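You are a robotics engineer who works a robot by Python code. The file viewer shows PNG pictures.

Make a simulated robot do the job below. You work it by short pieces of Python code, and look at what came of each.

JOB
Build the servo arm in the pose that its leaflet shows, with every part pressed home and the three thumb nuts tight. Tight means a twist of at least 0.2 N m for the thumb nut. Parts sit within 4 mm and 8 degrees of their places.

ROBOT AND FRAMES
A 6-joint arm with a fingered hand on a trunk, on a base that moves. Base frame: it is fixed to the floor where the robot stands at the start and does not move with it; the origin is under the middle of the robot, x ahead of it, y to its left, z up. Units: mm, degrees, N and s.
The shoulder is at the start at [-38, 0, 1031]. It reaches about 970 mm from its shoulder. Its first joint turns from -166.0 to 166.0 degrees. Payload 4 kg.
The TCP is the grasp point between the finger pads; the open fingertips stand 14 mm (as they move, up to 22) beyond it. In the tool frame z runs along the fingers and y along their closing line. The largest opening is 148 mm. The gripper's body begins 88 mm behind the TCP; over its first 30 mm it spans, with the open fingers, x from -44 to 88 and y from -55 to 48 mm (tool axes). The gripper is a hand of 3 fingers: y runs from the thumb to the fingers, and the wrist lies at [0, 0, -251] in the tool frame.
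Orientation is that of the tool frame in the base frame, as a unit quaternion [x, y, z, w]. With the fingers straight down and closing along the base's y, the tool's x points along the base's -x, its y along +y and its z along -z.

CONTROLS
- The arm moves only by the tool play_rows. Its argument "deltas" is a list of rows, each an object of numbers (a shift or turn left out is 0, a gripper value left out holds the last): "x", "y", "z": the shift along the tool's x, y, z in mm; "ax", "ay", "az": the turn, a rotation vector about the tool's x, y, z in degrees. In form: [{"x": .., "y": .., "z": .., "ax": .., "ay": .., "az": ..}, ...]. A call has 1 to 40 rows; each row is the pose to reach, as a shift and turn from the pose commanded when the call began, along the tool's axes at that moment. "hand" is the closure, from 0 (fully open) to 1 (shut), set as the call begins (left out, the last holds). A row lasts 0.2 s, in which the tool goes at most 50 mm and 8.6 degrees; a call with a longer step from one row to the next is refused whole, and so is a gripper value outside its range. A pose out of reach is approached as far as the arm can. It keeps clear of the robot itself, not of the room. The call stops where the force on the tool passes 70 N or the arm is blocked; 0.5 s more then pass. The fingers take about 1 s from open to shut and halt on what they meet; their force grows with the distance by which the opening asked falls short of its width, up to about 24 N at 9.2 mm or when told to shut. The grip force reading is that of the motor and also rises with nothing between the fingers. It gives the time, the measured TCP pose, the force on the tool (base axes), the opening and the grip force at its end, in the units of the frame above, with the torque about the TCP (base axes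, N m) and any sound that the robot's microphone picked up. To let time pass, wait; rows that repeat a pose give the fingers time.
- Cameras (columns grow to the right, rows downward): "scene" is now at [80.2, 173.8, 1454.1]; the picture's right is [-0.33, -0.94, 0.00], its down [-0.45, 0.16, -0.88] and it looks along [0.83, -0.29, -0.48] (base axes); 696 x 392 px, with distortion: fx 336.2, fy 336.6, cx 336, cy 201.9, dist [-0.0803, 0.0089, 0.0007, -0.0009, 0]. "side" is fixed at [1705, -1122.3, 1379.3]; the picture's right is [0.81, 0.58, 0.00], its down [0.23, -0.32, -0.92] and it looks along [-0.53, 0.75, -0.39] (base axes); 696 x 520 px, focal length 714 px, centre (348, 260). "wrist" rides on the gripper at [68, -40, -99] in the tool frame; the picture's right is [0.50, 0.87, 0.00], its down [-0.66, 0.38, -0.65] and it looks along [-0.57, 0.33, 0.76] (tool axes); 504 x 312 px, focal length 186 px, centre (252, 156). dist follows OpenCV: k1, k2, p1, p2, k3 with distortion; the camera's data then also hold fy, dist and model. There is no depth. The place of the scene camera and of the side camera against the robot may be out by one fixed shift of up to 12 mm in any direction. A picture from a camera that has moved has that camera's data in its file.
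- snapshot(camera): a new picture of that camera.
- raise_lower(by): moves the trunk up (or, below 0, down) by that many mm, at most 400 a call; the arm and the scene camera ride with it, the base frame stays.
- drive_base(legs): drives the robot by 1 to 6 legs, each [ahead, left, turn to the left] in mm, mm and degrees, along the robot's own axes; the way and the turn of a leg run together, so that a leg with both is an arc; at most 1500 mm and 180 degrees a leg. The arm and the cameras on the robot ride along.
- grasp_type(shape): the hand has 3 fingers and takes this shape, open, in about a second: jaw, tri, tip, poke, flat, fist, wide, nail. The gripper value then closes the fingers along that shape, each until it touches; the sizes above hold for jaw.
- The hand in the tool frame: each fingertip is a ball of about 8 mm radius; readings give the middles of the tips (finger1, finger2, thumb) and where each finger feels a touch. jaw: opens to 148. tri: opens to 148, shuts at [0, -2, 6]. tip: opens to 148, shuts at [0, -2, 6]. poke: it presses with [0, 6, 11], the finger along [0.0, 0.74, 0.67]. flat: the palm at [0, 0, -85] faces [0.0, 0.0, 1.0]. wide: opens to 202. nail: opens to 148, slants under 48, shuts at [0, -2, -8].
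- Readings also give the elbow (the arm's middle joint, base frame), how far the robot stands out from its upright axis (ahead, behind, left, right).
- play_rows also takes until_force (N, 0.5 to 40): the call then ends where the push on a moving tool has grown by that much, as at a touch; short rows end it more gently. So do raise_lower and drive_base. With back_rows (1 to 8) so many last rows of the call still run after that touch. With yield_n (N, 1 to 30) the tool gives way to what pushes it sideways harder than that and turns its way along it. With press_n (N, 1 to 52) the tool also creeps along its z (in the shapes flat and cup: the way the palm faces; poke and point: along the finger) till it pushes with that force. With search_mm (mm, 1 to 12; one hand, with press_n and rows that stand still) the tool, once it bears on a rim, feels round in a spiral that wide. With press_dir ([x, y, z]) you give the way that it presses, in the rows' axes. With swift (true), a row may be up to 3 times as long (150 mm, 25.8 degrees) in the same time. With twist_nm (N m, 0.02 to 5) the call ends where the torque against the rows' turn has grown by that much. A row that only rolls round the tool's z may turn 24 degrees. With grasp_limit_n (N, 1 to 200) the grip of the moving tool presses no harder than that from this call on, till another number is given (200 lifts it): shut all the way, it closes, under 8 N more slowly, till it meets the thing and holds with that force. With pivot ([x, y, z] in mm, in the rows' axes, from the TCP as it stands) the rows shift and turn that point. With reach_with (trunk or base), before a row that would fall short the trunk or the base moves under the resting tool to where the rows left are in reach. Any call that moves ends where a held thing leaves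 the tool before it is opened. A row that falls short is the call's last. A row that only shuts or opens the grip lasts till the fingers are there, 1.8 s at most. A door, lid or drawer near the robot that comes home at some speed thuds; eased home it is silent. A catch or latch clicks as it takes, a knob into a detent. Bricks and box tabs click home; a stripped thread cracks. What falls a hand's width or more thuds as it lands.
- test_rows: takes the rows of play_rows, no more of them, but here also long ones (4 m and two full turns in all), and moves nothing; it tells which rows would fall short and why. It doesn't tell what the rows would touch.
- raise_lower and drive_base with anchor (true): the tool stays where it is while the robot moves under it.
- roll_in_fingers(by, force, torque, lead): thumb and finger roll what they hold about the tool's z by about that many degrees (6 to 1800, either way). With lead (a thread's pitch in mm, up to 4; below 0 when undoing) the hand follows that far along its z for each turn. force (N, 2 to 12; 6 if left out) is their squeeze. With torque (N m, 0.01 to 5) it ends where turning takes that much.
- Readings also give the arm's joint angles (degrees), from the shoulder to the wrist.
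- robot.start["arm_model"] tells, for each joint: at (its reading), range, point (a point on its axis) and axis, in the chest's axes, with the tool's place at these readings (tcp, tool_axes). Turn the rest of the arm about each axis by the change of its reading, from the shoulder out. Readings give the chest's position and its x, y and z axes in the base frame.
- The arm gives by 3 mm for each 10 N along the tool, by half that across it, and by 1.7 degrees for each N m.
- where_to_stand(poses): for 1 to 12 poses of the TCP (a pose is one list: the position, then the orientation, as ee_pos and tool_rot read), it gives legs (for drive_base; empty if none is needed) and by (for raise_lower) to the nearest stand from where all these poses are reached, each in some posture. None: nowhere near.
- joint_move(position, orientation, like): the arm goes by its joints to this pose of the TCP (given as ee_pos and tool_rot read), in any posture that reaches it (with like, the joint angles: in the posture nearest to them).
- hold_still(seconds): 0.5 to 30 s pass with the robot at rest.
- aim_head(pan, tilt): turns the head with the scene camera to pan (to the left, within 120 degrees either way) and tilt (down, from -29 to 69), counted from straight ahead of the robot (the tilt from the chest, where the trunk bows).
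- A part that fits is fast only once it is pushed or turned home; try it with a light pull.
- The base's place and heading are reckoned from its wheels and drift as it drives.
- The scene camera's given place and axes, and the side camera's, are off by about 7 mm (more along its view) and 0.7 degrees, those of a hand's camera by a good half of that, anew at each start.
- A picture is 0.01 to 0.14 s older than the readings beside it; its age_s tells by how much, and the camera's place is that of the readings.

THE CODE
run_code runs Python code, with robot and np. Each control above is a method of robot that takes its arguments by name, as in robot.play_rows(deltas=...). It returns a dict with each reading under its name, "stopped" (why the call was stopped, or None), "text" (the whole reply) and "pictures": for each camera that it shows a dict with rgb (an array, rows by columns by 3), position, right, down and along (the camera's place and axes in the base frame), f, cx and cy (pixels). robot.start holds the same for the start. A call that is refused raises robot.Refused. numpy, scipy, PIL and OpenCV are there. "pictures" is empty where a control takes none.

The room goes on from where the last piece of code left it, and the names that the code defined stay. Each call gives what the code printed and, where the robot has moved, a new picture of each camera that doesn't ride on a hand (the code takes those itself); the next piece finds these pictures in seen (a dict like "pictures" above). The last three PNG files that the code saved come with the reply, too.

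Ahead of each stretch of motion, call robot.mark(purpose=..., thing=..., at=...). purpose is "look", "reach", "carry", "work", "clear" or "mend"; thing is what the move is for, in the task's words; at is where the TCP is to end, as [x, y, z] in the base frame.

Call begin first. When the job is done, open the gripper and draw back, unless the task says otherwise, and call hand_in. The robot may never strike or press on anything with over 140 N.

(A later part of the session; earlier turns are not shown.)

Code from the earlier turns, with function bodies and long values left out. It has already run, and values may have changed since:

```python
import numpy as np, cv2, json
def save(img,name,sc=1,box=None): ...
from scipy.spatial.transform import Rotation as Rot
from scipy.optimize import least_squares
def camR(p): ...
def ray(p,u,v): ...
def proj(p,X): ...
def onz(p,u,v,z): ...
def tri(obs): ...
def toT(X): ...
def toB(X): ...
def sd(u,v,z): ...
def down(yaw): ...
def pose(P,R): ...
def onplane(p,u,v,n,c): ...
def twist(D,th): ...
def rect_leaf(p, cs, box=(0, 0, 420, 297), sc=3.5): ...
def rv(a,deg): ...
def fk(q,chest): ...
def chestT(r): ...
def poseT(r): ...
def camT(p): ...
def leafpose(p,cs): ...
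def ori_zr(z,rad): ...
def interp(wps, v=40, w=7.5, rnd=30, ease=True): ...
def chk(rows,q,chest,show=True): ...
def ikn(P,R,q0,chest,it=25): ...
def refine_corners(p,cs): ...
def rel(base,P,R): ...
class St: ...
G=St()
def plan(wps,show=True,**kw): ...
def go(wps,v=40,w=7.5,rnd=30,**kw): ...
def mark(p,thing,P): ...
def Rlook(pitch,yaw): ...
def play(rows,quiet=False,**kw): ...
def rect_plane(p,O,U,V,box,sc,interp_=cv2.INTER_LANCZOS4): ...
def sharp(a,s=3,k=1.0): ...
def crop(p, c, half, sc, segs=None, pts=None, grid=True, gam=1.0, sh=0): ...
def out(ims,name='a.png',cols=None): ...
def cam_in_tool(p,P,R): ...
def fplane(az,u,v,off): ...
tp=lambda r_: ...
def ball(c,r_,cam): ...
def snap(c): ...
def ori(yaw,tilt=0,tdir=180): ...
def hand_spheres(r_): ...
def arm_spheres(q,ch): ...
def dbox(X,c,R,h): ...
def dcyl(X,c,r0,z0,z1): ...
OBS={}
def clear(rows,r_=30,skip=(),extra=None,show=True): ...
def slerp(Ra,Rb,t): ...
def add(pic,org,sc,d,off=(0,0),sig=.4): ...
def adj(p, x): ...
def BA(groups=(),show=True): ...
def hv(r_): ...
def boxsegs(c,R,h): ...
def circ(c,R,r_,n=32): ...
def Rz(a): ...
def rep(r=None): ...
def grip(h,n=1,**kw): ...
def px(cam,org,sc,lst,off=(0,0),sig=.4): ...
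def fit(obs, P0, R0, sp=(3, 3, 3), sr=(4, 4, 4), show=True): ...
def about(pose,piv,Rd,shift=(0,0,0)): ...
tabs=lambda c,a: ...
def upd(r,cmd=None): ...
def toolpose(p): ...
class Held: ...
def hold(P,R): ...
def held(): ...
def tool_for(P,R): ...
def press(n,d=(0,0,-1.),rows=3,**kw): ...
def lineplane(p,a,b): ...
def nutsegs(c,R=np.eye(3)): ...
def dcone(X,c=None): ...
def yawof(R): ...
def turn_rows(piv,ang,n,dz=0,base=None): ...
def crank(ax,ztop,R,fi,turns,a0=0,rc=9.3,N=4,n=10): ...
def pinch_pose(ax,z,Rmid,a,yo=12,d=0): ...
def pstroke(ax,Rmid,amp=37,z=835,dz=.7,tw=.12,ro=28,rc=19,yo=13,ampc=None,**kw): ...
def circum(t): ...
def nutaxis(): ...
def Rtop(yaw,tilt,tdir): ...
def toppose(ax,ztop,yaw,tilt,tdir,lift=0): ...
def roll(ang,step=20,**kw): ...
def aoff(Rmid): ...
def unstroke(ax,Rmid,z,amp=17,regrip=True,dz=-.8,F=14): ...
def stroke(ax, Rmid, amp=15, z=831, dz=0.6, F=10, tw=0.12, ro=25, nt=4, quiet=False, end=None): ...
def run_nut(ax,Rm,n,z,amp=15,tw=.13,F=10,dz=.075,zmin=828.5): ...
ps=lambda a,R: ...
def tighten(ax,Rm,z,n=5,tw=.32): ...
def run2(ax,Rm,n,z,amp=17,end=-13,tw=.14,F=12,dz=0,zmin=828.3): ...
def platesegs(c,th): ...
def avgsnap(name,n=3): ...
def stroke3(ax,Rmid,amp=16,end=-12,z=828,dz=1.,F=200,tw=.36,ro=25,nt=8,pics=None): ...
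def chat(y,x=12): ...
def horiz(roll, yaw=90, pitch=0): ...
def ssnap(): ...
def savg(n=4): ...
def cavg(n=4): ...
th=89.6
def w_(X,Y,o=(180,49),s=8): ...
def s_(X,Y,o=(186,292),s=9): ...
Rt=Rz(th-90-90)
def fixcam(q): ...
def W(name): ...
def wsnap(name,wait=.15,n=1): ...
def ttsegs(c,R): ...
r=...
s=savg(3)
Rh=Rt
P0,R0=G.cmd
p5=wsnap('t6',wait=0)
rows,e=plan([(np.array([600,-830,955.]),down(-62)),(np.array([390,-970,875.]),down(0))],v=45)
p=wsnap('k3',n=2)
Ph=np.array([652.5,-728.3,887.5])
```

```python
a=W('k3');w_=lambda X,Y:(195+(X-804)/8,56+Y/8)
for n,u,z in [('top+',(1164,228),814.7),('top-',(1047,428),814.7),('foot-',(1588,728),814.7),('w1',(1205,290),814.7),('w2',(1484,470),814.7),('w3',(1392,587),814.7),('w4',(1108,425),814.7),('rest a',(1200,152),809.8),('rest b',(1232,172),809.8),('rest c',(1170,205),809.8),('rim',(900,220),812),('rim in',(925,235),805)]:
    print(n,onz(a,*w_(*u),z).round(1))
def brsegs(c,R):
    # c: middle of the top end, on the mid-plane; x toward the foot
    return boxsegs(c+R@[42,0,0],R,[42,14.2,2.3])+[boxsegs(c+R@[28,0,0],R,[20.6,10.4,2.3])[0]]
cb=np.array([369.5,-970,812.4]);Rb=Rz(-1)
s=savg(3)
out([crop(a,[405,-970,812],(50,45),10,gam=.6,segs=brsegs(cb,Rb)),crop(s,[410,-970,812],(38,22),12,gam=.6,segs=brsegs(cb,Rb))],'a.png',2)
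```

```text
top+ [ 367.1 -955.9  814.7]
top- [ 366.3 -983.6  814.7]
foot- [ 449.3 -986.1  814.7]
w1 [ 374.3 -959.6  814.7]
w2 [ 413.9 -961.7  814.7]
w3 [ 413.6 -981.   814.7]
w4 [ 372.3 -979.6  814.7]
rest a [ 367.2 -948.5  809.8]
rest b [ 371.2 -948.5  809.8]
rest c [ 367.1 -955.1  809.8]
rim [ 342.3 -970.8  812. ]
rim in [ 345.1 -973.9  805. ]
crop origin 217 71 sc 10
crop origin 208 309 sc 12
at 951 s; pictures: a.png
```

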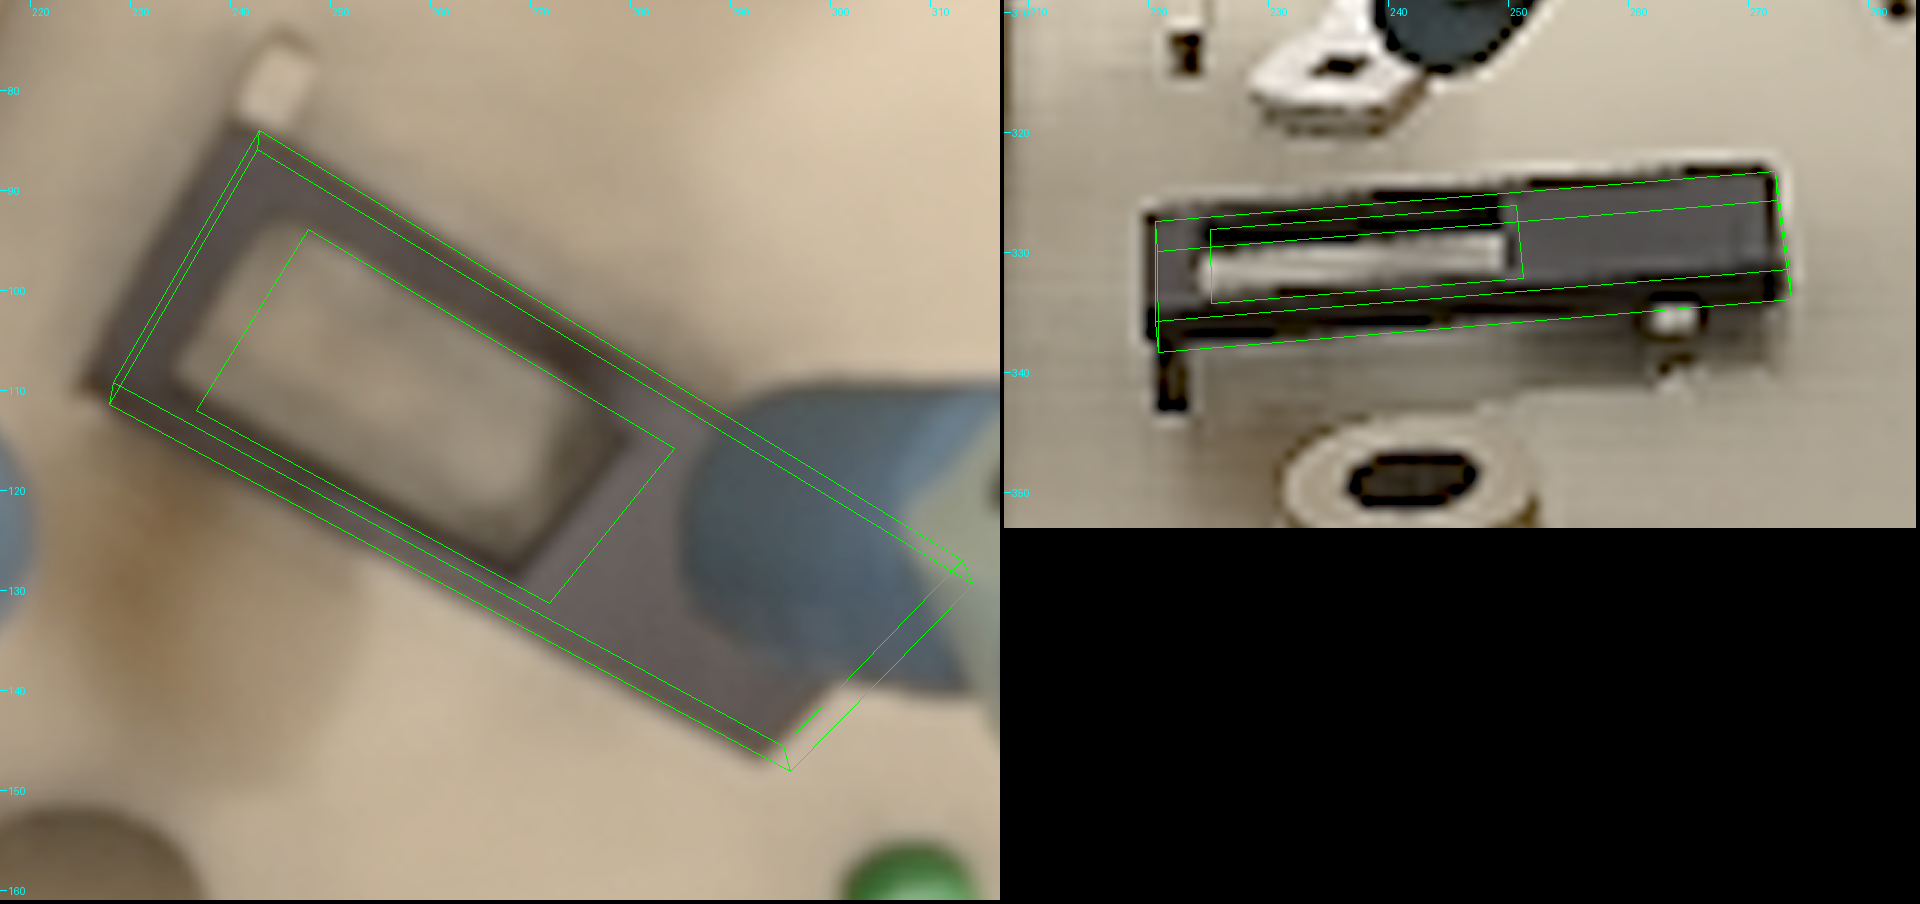

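```python
cb=np.array([366.8,-969.8,812.4]);Rb=Rz(-1.5)
Pg=cb+Rb@[17.1,0,0];Pg[2]=819.0;Rg=down(-1.5)
mark('reach','bracket',Pg)
go([(Pg+[0,0,22],Rg),(Pg+[0,0,4],Rg)],v=22,hand=hv(30))
r=play([(Pg+[0,0,2],Rg),(Pg,Rg),(Pg-[0,0,1.2],Rg)],until_force=2.5)
print(r['fingertips'])
def brsegs(c,R):
    return boxsegs(c+R@[41.5,0,0],R,[41.5,14,2.3])+[boxsegs(c+R@[26.8,0,0],R,[20.3,10.2,2.3])[0]]
p=wsnap('k4');s=savg(2)
out([crop(p,[400,-970,812],(75,55),7,gam=.6,segs=brsegs(cb,Rb)),crop(s,[400,-970,812],(38,28),12,gam=.6,segs=brsegs(cb,Rb))],'a.png',2)
```

```text
t=951.8 P=[ 384.8 -969.9  823.5] err=[0.9 0.3 0.5] [0.2 0.4 0.1] F=[ 1.  -0.1 -0.6] Tq=[ 0.01  0.04 -0.01] open=43.4 gf=0.1 q=[  0.  39. 125.   0.  11.  -0.]
t=953.1 P=[ 384.1 -970.3  819.4] err=[0. 0. 0.] [0. 0. 0.] F=[-0.2 -0.5  0.1] Tq=[ 0.03 -0.    0.  ] open=43.4 gf=0.0 q=[  0.  40. 126.   1.  10.  -0.] | touch: [[24.9, 14.6, 15.5], -, -] | stopped in row 3: the force on the tool changed by as much as was asked; the commanded pose now lies on the row's line, as far along as the tool got
[[26.2, 16.0, 6.2], [-26.9, 16.1, 5.8], [-0.3, -29.5, 6.8]]
crop origin 197 97 sc 7
crop origin 202 303 sc 12
at 953 s; pictures: scene, side, a.png
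```

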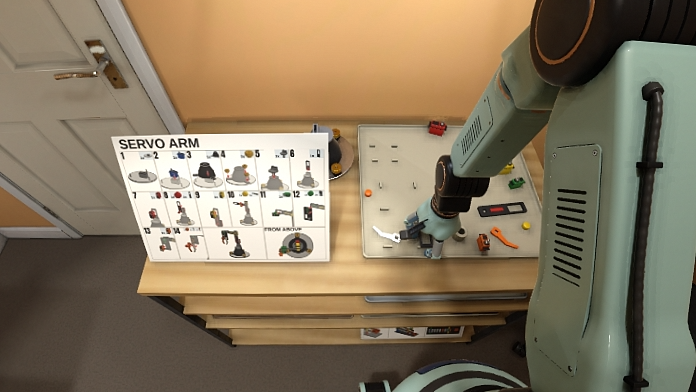

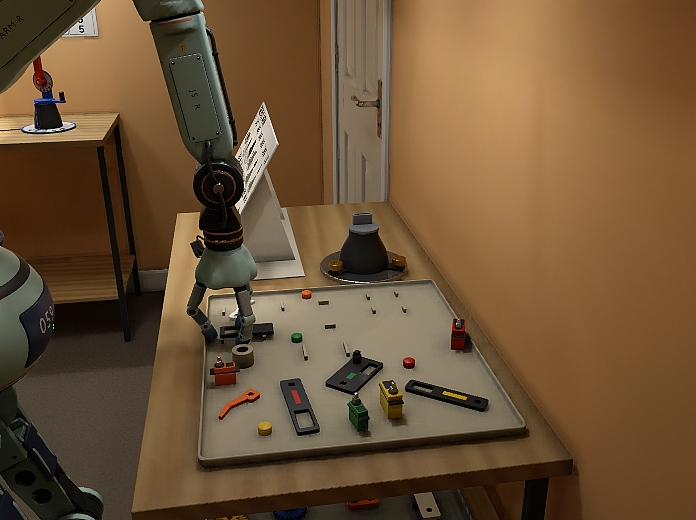

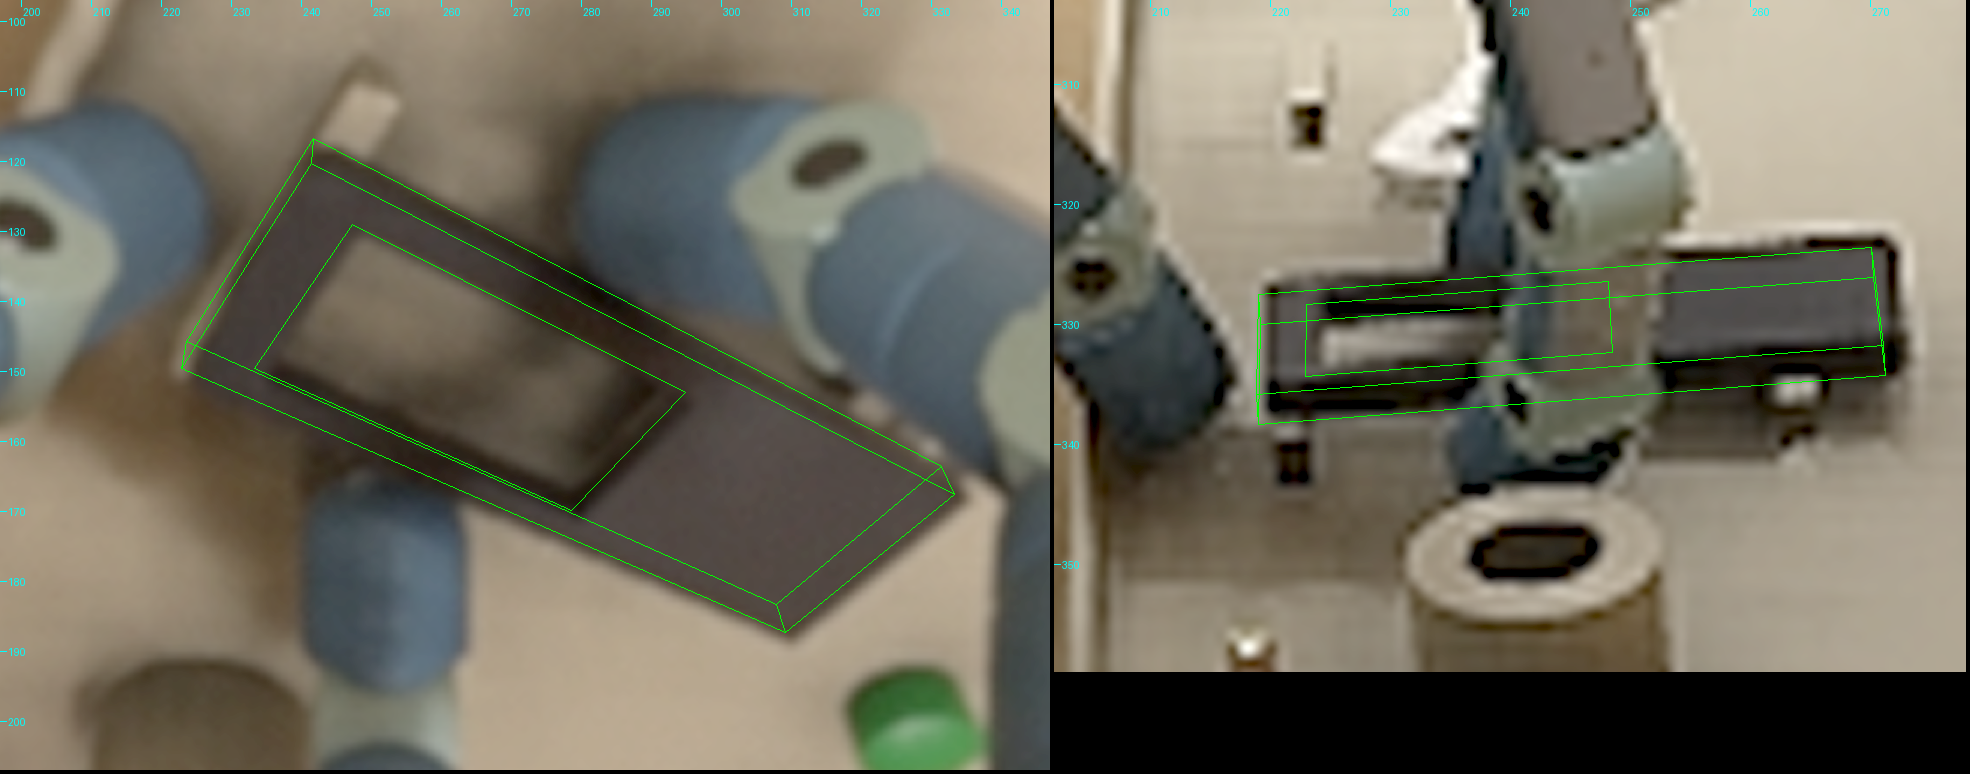

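```python
r=grip(1,n=2,grasp_limit_n=10)
cb=np.array([367.4,-969.8,812.9])
hold(cb,Rb)
mark('carry','bracket',[652.5,-718,953])
P0,R0=G.cmd
play([(P0+[0,0,3],R0),(P0+[0,0,12],R0),(P0+[0,0,28],R0),(P0+[2,0,45],R0)]);print(G.r['fingertips'])
p=wsnap('k5');s=savg(2);Ph,Rh=held()
out([crop(p,Ph+[33,0,0],(75,55),7,gam=.6,segs=brsegs(Ph,Rh)),crop(s,Ph+[33,0,0],(38,28),12,gam=.6,segs=brsegs(Ph,Rh))],'a.png',2)
```

```text
t=954.0 P=[ 383.9 -970.3  819.3] err=[-0.2  0.1 -0.1] [ 0.  -0.1 -0.2] F=[-0.9  0.8  0.8] Tq=[ 0.04 -0.03 -0.01] open=32.7 gf=10.1 q=[  0.  40. 126.   1.  10.  -0.] | mean force: [-0.02, 0.15, 0.97] | touch: [[15.2, 11.5, 6.4], [-14.7, 12.1, 6.0], [-0.5, -16.8, 6.5]]
  tips [[21.2, 11.1, 6.2], [-21.2, 11.9, 6.3], [0.0, -23.0, 5.2]]
t=955.3 P=[ 385.9 -969.6  865. ] err=[-0.1  0.7  0.7] [ 0.  -0.1 -0.1] F=[-0.5 -0.1  0.1] Tq=[-0.01 -0.01  0.  ] open=33.5 gf=9.7 q=[  0.  33. 127.   0.  15.  -0.] | touch: [[14.4, 11.1, 5.4], [-15.3, 11.8, 4.5], [0.0, -17.0, 4.7]]
[[19.7, 11.4, 5.0], [-20.9, 11.1, 5.6], [0.3, -22.2, 5.0]]
crop origin 198 98 sc 7
crop origin 201 277 sc 12
at 955 s; pictures: scene, side, a.png
```

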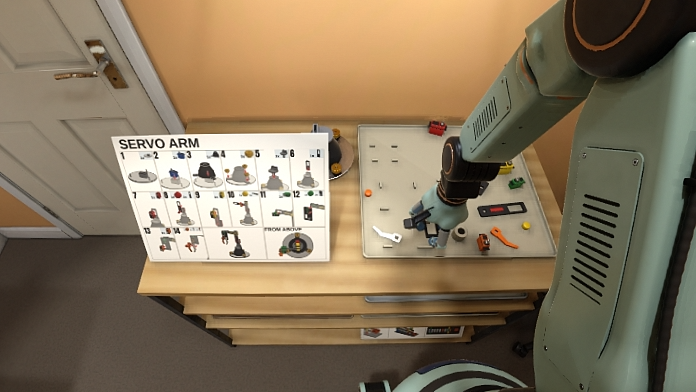

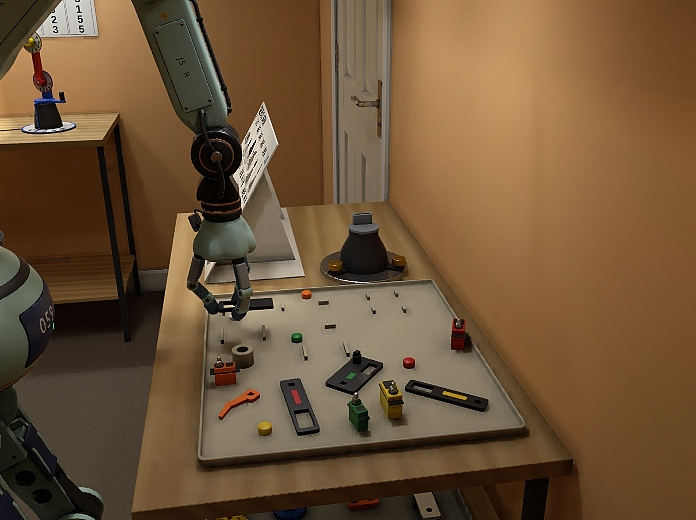

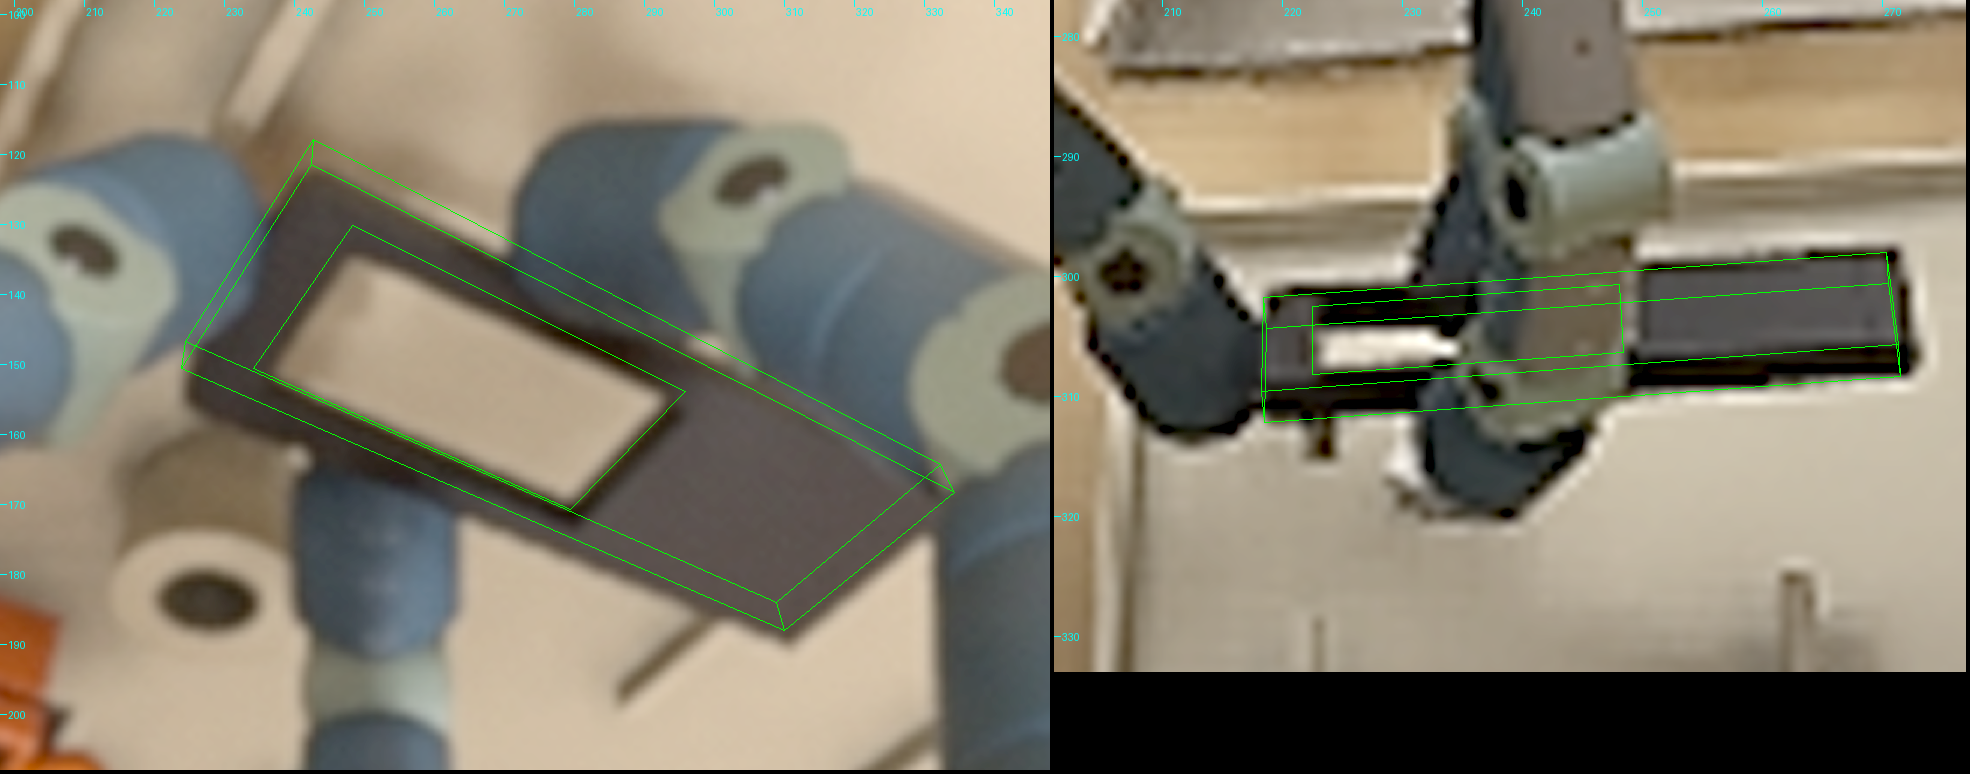

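```python
a=W('t6');w_=lambda X,Y:(202+X/8,58+Y/8)
Q=np.array([onz(a,*w_(*u),907.5) for u in [(322,266),(364,297),(203,512),(167,486)]]);print(Q.round(1),Q.mean(0))
Q2=np.array([onz(a,*w_(*u),887.5) for u in [(641,380),(600,220),(560,552),(400,610),(140,310),(470,138)]]);A_=np.c_[2*Q2[:,:2],np.ones(len(Q2))];s_=np.linalg.lstsq(A_,(Q2[:,:2]**2).sum(1),rcond=None)[0];print(s_[:2],np.sqrt(s_[2]+s_[0]**2+s_[1]**2))
RA=Rz(th-90)
Rbt=RA@np.array([[0,0,-1.],[1,0,0],[0,-1,0]]).T
slot=np.array([651.8,-710.8,907.5])
G.hP=G.hP+[0,0,-1]
tgt=tool_for(slot+[0,0,83+14],Rbt);print(tgt[0],tgt[1].round(2))
P0,R0=G.cmd
wps=[(np.array([470,-960,920.]),slerp(R0,tgt[1],.12)),(np.array([600,-880,990.]),slerp(R0,tgt[1],.62)),(tgt[0]+[0,-50,8],tgt[1]),tgt]
rows,e=plan(wps,v=42,w=8)
ext=np.array([np.r_[G.hP+G.hR@[t,u,0],4] for t in (0,40,83) for u in (-12,12)])
clear(rows,23,extra=ext)
print(robot.test_rows(deltas=[rel(G.cmd,*x) for x in rows])['text'][:600])
```

```text
[[ 666.7 -707.8  907.5]
 [ 666.6 -713.   907.5]
 [ 636.1 -713.2  907.5]
 [ 636.5 -708.4  907.5]] [ 651.49 -710.59  907.5 ]
[ 651.84 -727.08] 30.538019115609046
[ 651.73 -716.2   987.99] [[ 1.    0.    0.01]
 [-0.01 -0.    1.  ]
 [ 0.   -1.   -0.  ]]
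n 18 maxerr 0.02 qmin [-0. 33. 47.  5. 22. -5.] qmax [  9.  74. 122.  90.  99.  46.] end [-0. 74. 55. 90. 90. 46.] maxstep [ 3.  4.  9.  7. 12.  6.]
n 18 maxerr 0.02 qmin [-0. 33. 47.  5. 22. -5.] qmax [  9.  74. 122.  90.  99.  46.] end [-0. 74. 55. 90. 90. 46.] maxstep [ 3.  4.  9.  7. 12.  6.]
{'cone': (34.7, 17, 43), 'tt': (9.5, 17, 43)}
every row is in reach
fingertips at the last pose, as now bent (base frame): [[980.0, -23.0, 975.0], [951.0, -52.0, 975.0], [966.0, -37.0, 1008.0]]
at 955 s; pictures: scene, side
```

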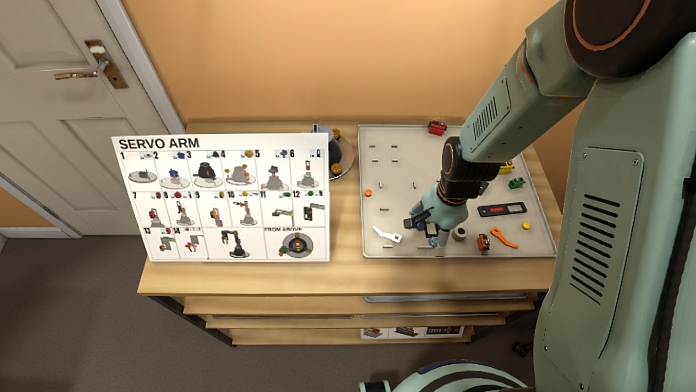

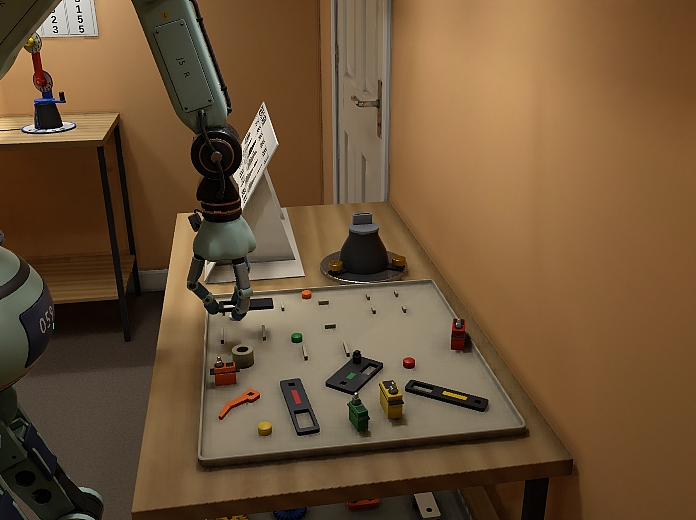

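```python
play(rows);print(G.r['fingertips'])
p=wsnap('k6',n=2);s=savg(3);c=cavg(2);Ph,Rh=held()
tt=np.array([651.7,-727.0,887.5])
sg=brsegs(Ph,Rh)+[(x,(255,255,0)) for x in ttsegs(tt,Rt)]
out([crop(p,Ph+[0,0,-55],(85,62),7,gam=.6,segs=sg),crop(s,Ph+[0,0,-60],(28,45),12,gam=.6,segs=sg)],'a.png',2)
out([crop(c,Ph+[0,0,-60],(40,40),10,gam=.6,segs=sg)],'b.png',2)
```

```text
t=959.3 P=[ 653.7 -718.5  985.1] err=[ 2.  -2.3 -2.9] [-0.4  0.1 -0.4] F=[-0.7  0.3 -0.2] Tq=[-0.02 -0.02 -0.02] open=32.8 gf=9.6 q=[-0. 75. 54. 90. 89. 47.] | touch: [[14.4, 12.0, 4.9], [-15.1, 12.5, 5.1], [-0.5, -14.6, 5.4]]
[[19.6, 13.0, 5.1], [-20.1, 12.1, 5.6], [-0.2, -21.0, 5.7]]
crop origin 210 103 sc 7
crop origin 334 152 sc 12
crop origin 276 84 sc 10
at 959 s; pictures: scene, side, a.png, b.png
```

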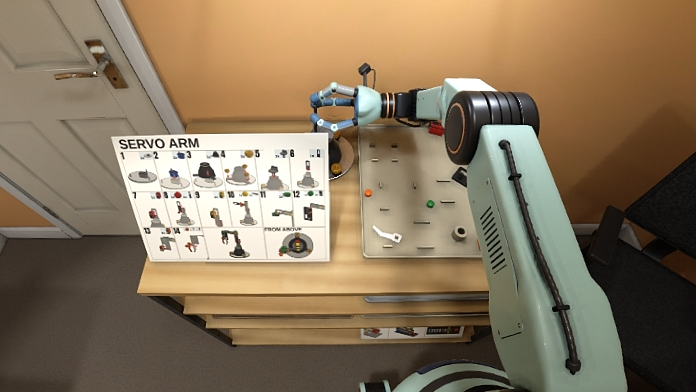

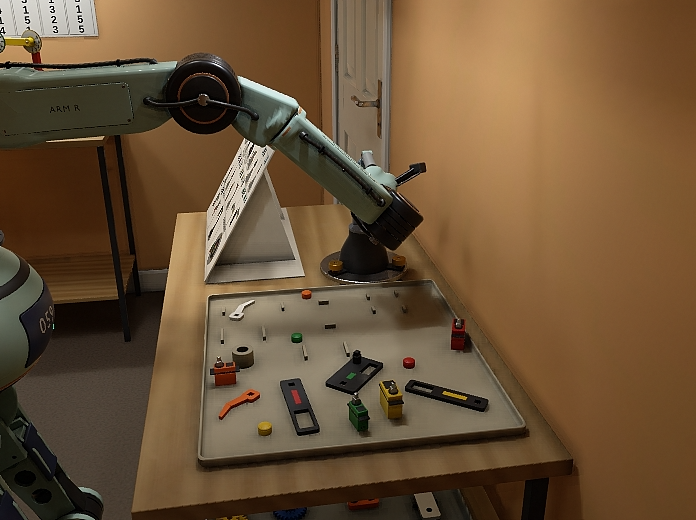

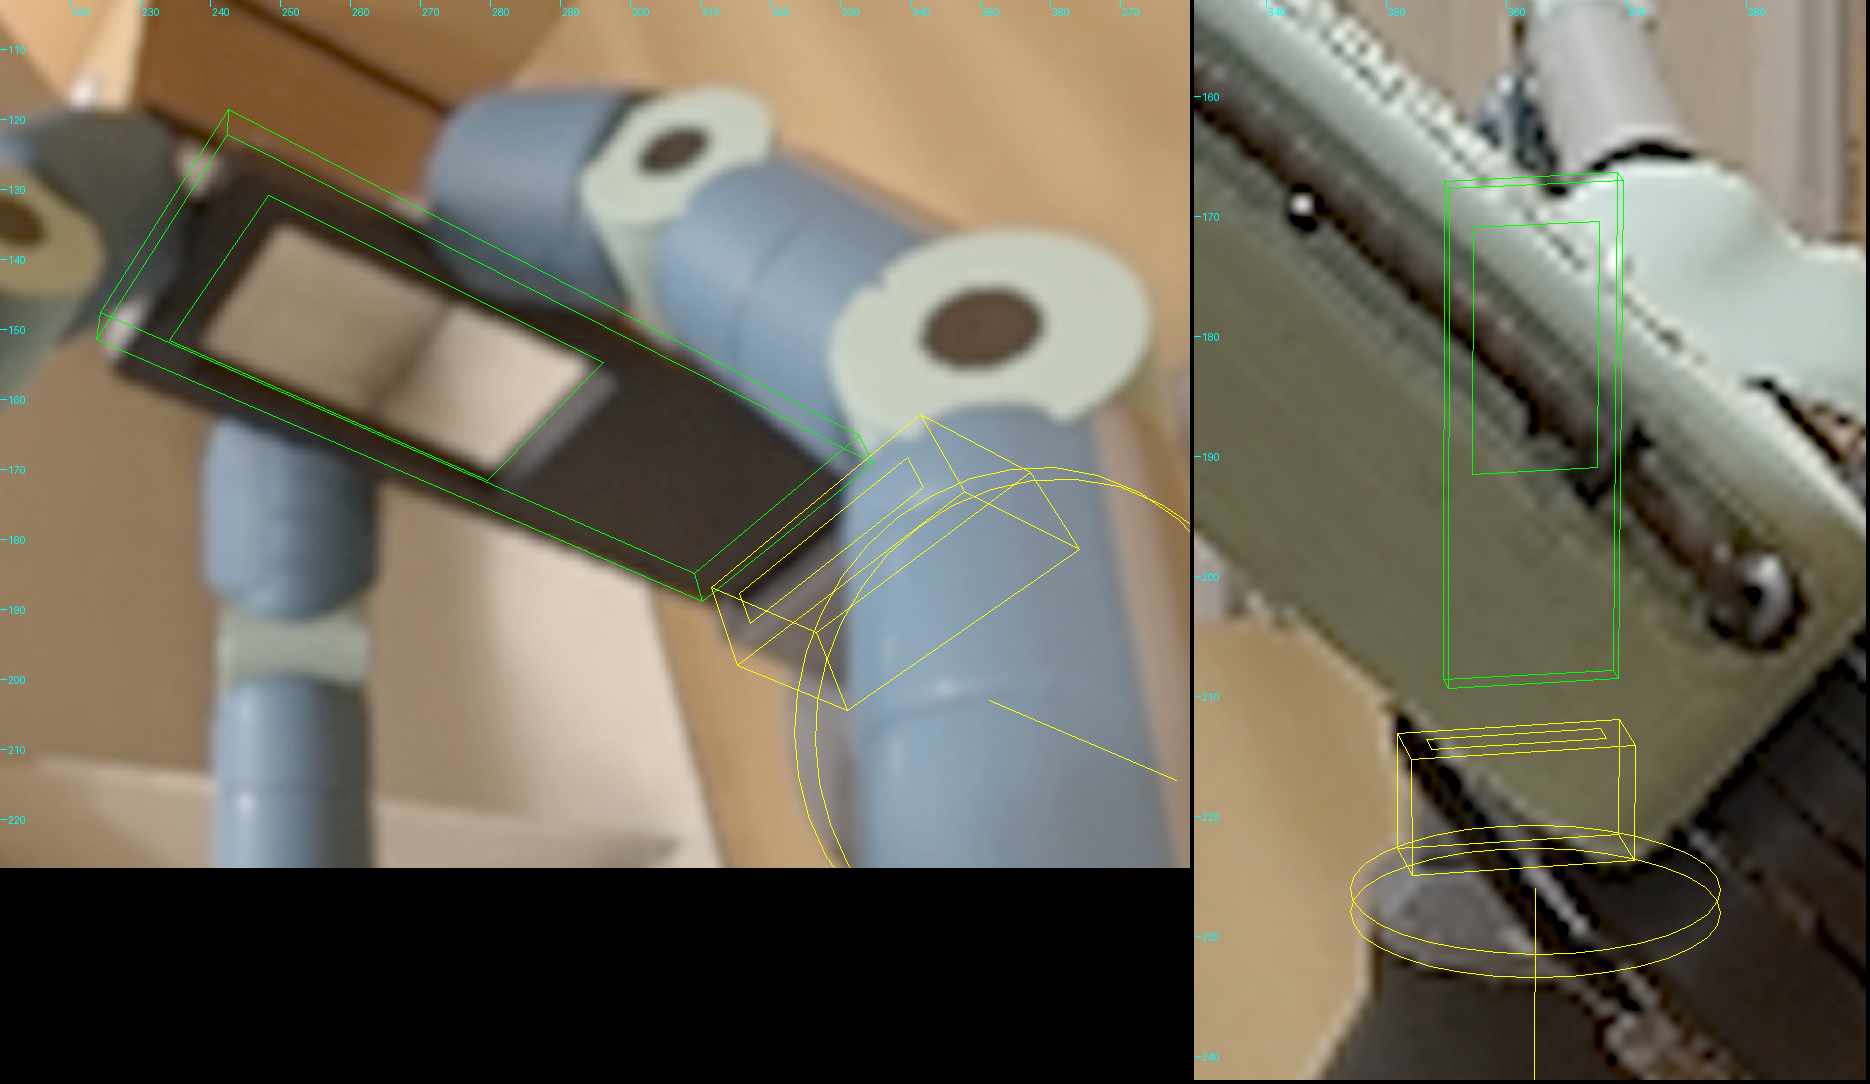

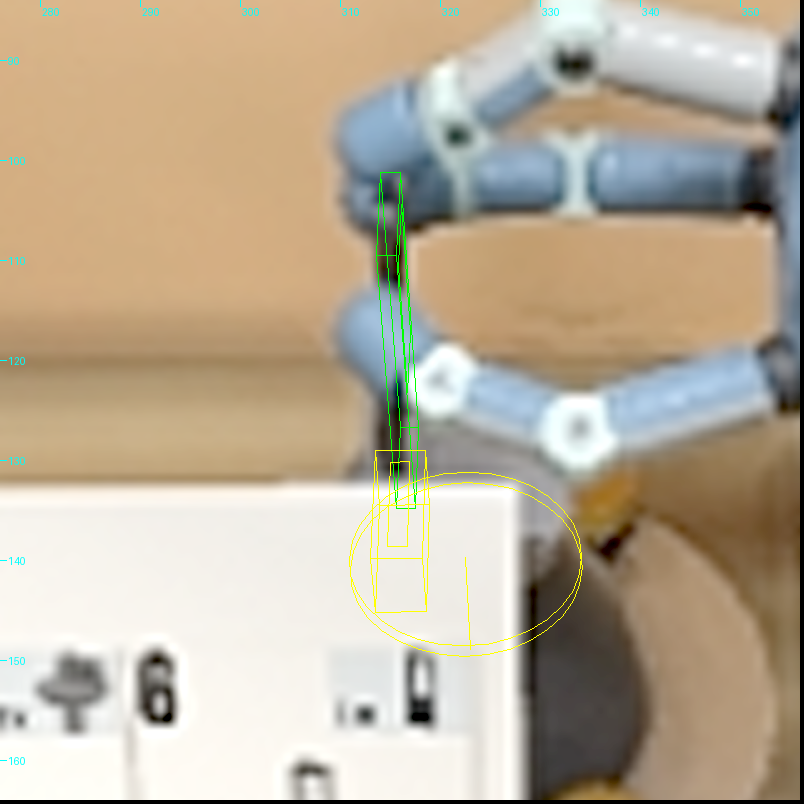

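```python
p=wsnap('k6',n=4)
out([crop(p,(282,166),(66,52),14,gam=.45)],'a.png',2)
```

```text
crop origin 216 114 sc 14
at 959 s; pictures: a.png
```

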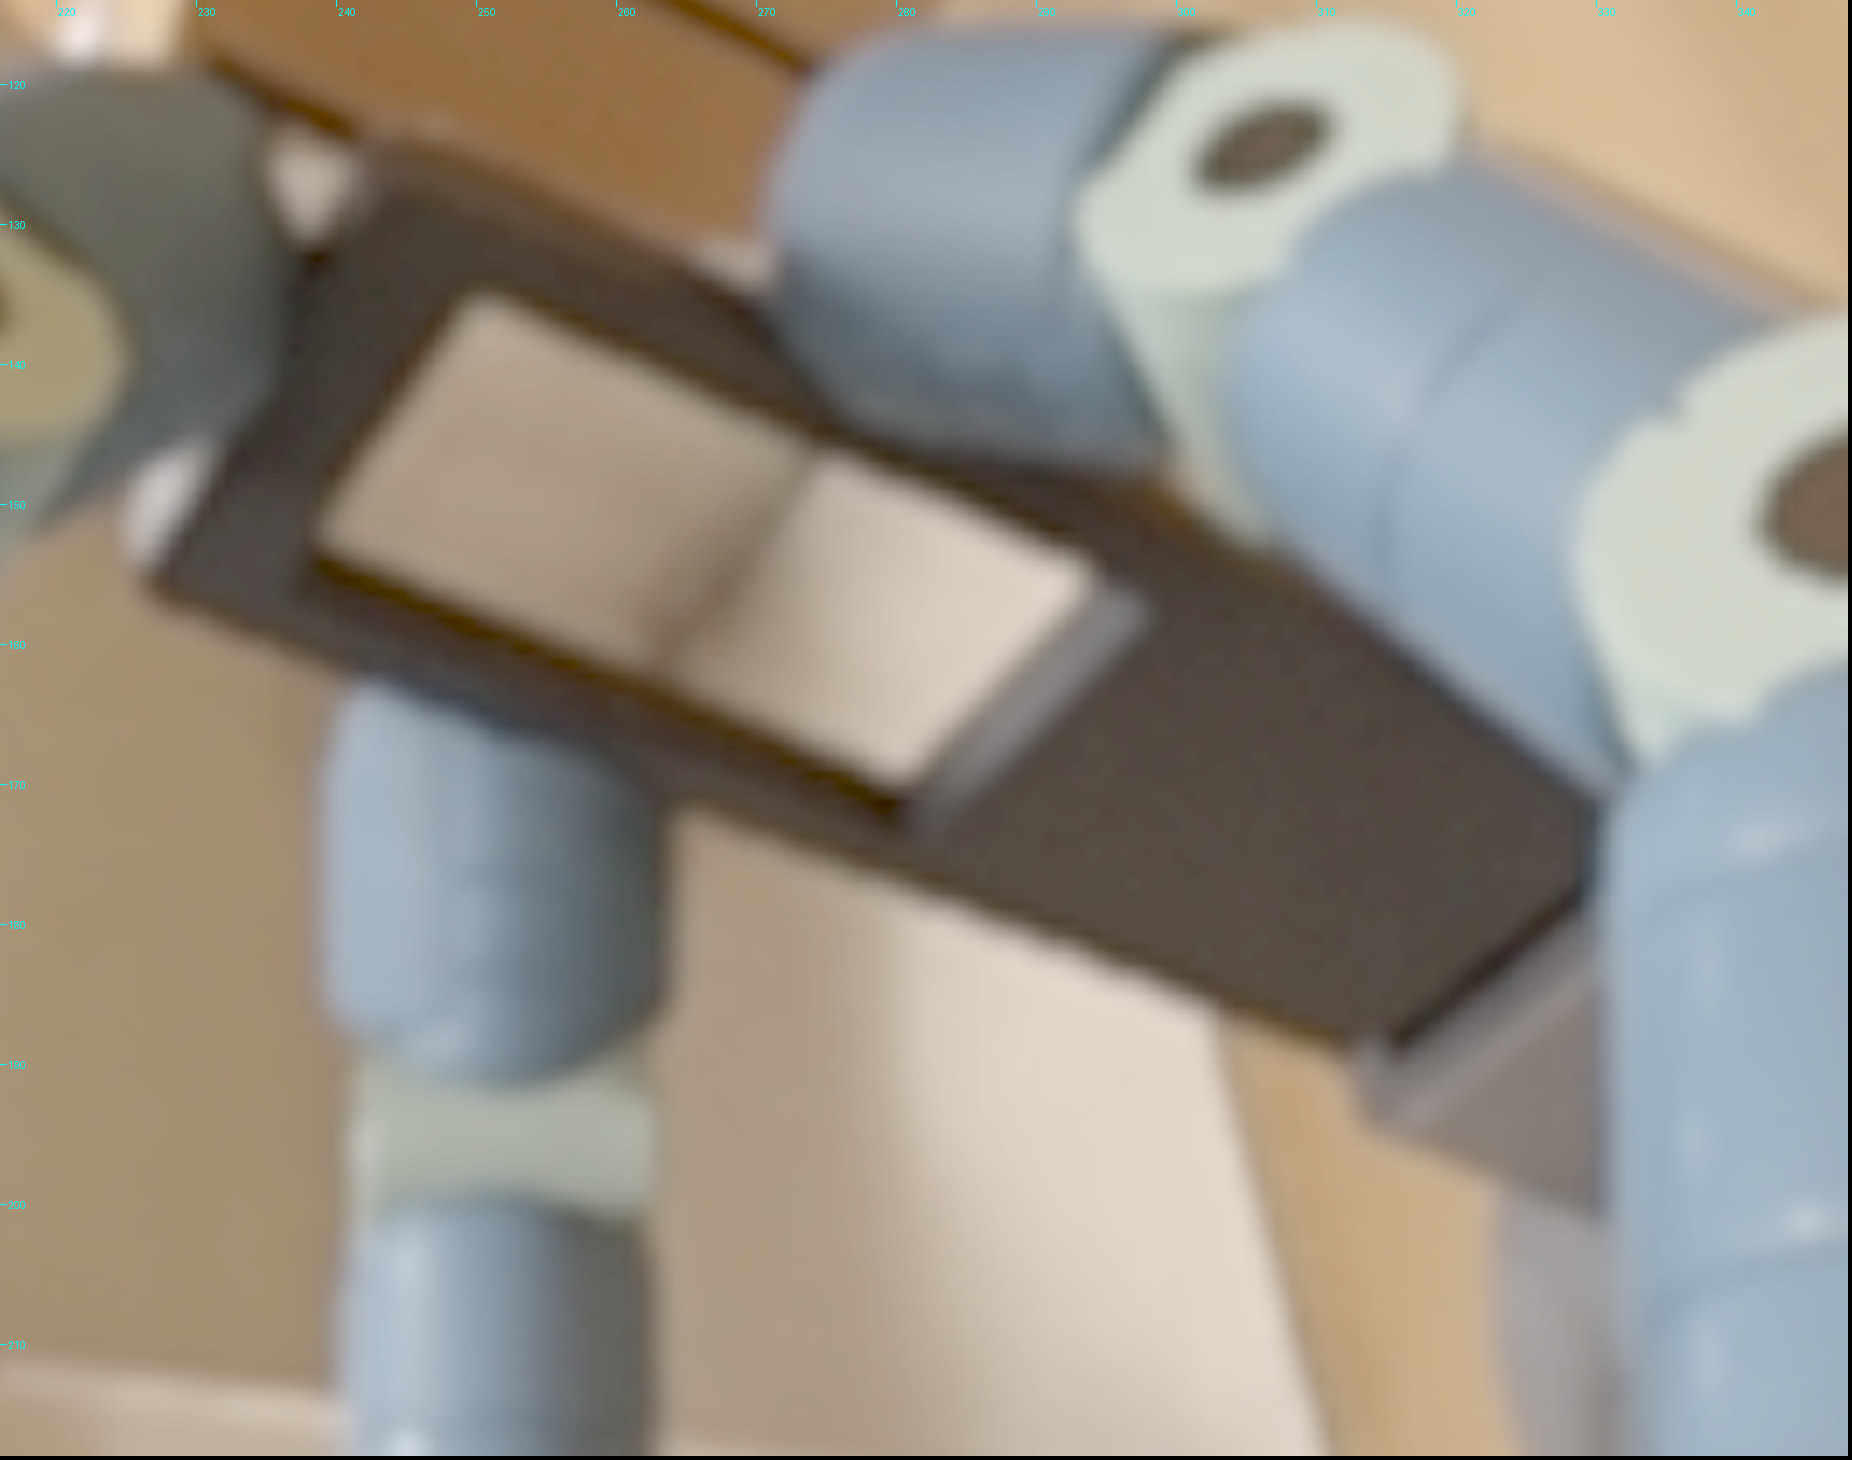

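```python
def ln(cam,org,sc,lst,off=(0,0),sig=.4): return [(cam,(np.array(m0,float),np.array(m1,float)),org[0]+(X-off[0])/sc,org[1]+(Y-off[1])/sc,sig) for (m0,m1),pts in lst for X,Y in pts]
def fit(obs,P0,R0,sp=(3,3,3),sr=(4,4,4),show=True):
    P0=np.array(P0,float)
    def pr(x): return P0+x[:3],cv2.Rodrigues(np.radians(x[3:]))[0]@R0
    def one(o,P,R):
        c,m,u,v,sg=o
        if isinstance(m,tuple):
            a,b=proj(c,[P+R@m[0],P+R@m[1]]);d=(b-a)/np.linalg.norm(b-a);return np.array([(d[0]*(v-a[1])-d[1]*(u-a[0]))/sg,0])
        return (proj(c,P+R@m)[0]-[u,v])/sg
    def res(x):
        P,R=pr(x);return np.concatenate([one(o,P,R) for o in obs]+[x[:3]/sp,x[3:]/sr])
    f=least_squares(res,np.zeros(6),loss='soft_l1',f_scale=2);sg=np.sqrt(np.diag(np.linalg.inv(f.jac.T@f.jac)))
    P,R=pr(f.x)
    if show:print('fit P',P.round(1),'d',f.x.round(1),'+-',sg.round(1),'res',(np.linalg.norm(f.fun[:-6].reshape(-1,2),axis=1)*[o[4] for o in obs]).round(1))
    return P,R
a=W('k6');O=(216,114)
ob=px(a,O,14,[((0,-14,2.3),(143,588)),((6.5,10.2,2.3),(478,283)),((47,10.2,2.3),(1158,605)),((47,-10.2,2.3),(915,850)),((47,-10.2,-2.3),(903,797)),((83,-14,2.3),(1345,1058))])+ln(a,O,14,[(((0,-14,2.3),(83,-14,2.3)),[(700,808),(1000,925),(1300,1040)]),(((0,14,-2.3),(83,14,-2.3)),[(450,148),(680,255)]),(((0,10.2,2.3),(83,10.2,2.3)),[(800,437),(1060,553)])])
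Ph,Rh=held();Pb,Rb_=fit(ob,Ph,Rh,sp=(2,2,2),sr=(2,2,2))
print('foot',Pb+Rb_@[83,0,0],'rot vs target',np.degrees(Rot.from_matrix(Rb_@Rbt.T).as_rotvec()))
ob=px(a,O,14,[((-18,-5.7,0),(1380,1130)),((-14.6,-2.6,0),(1395,1058))])+ln(a,O,14,[(((-14,-2.6,0),(14,-2.6,0)),[(1590,905)]),(((-14,-5.7,0),(14,-5.7,0)),[(1595,975)]),(((-18,-5.7,0),(-18,-5.7,-20)),[(1600,1215)])])
Ps,Rs=fit(ob,[651.6,-710.6,907.5],RA,sp=(2,2,.7),sr=(.1,.1,.7))
```

```text
fit P [ 653.1 -715.4  999.5] d [-0.8 -2.5 -2.1  1.8 -0.4  1.3] +- [0.6 1.  0.4 0.5 0.3 0.9] res [0.4 0.7 0.7 0.8 1.1 0.5 0.1 0.1 0.3 0.2 0.1 0.  0.3]
foot [ 653.43 -713.36  916.52] rot vs target [ 1.44 -0.26  1.  ]
fit P [ 651.9 -708.1  907.7] d [ 0.3  2.5  0.2  0.  -0.  -0.2] +- [0.6 0.7 0.7 0.1 0.1 0.7] res [0.2 0.5 0.4 0.9 0.3]
at 959 s; pictures: none, as the robot has not moved
```

```python
hold(Pb,Rb_)
slot=np.array([651.8,-709.2,907.6])
tgt=tool_for(slot+[0,0,83+3],Rbt)
play(interp([G.cmd,tgt],v=5,w=2,ease=False))
p=wsnap('k7',n=4);c=cavg(4);Ph,Rh=held()
sg=brsegs(Ph,Rh)+[(x,(255,255,0)) for x in boxsegs(slot-[0,0,10],RA,[18,5.7,10])+[boxsegs(slot-[0,0,10],RA,[14.6,2.6,10])[0]]]
out([crop(p,(305,180),(36,30),14,gam=.45),crop(p,(305,180),(32,30),14,gam=.45,segs=sg)],'a.png',2)
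out([crop(c,(318,118),(22,25),18,gam=.6)],'b.png',2)
```

```text
t=960.2 P=[ 651.1 -711.4  979.5] err=[-1.2  1.1  0.2] [ 0.3 -0.4  0.2] F=[-0.9  0.2  2. ] Tq=[ 0.03 -0.06  0.  ] open=31.7 gf=9.9 q=[-1. 73. 57. 90. 88. 45.] | touch: [[15.0, 10.4, 4.6], [-15.2, 9.8, 5.2], [0.3, -16.1, 5.2]]
crop origin 269 150 sc 14
crop origin 273 150 sc 14
crop origin 296 93 sc 18
at 960 s; pictures: scene, side, a.png, b.png
```

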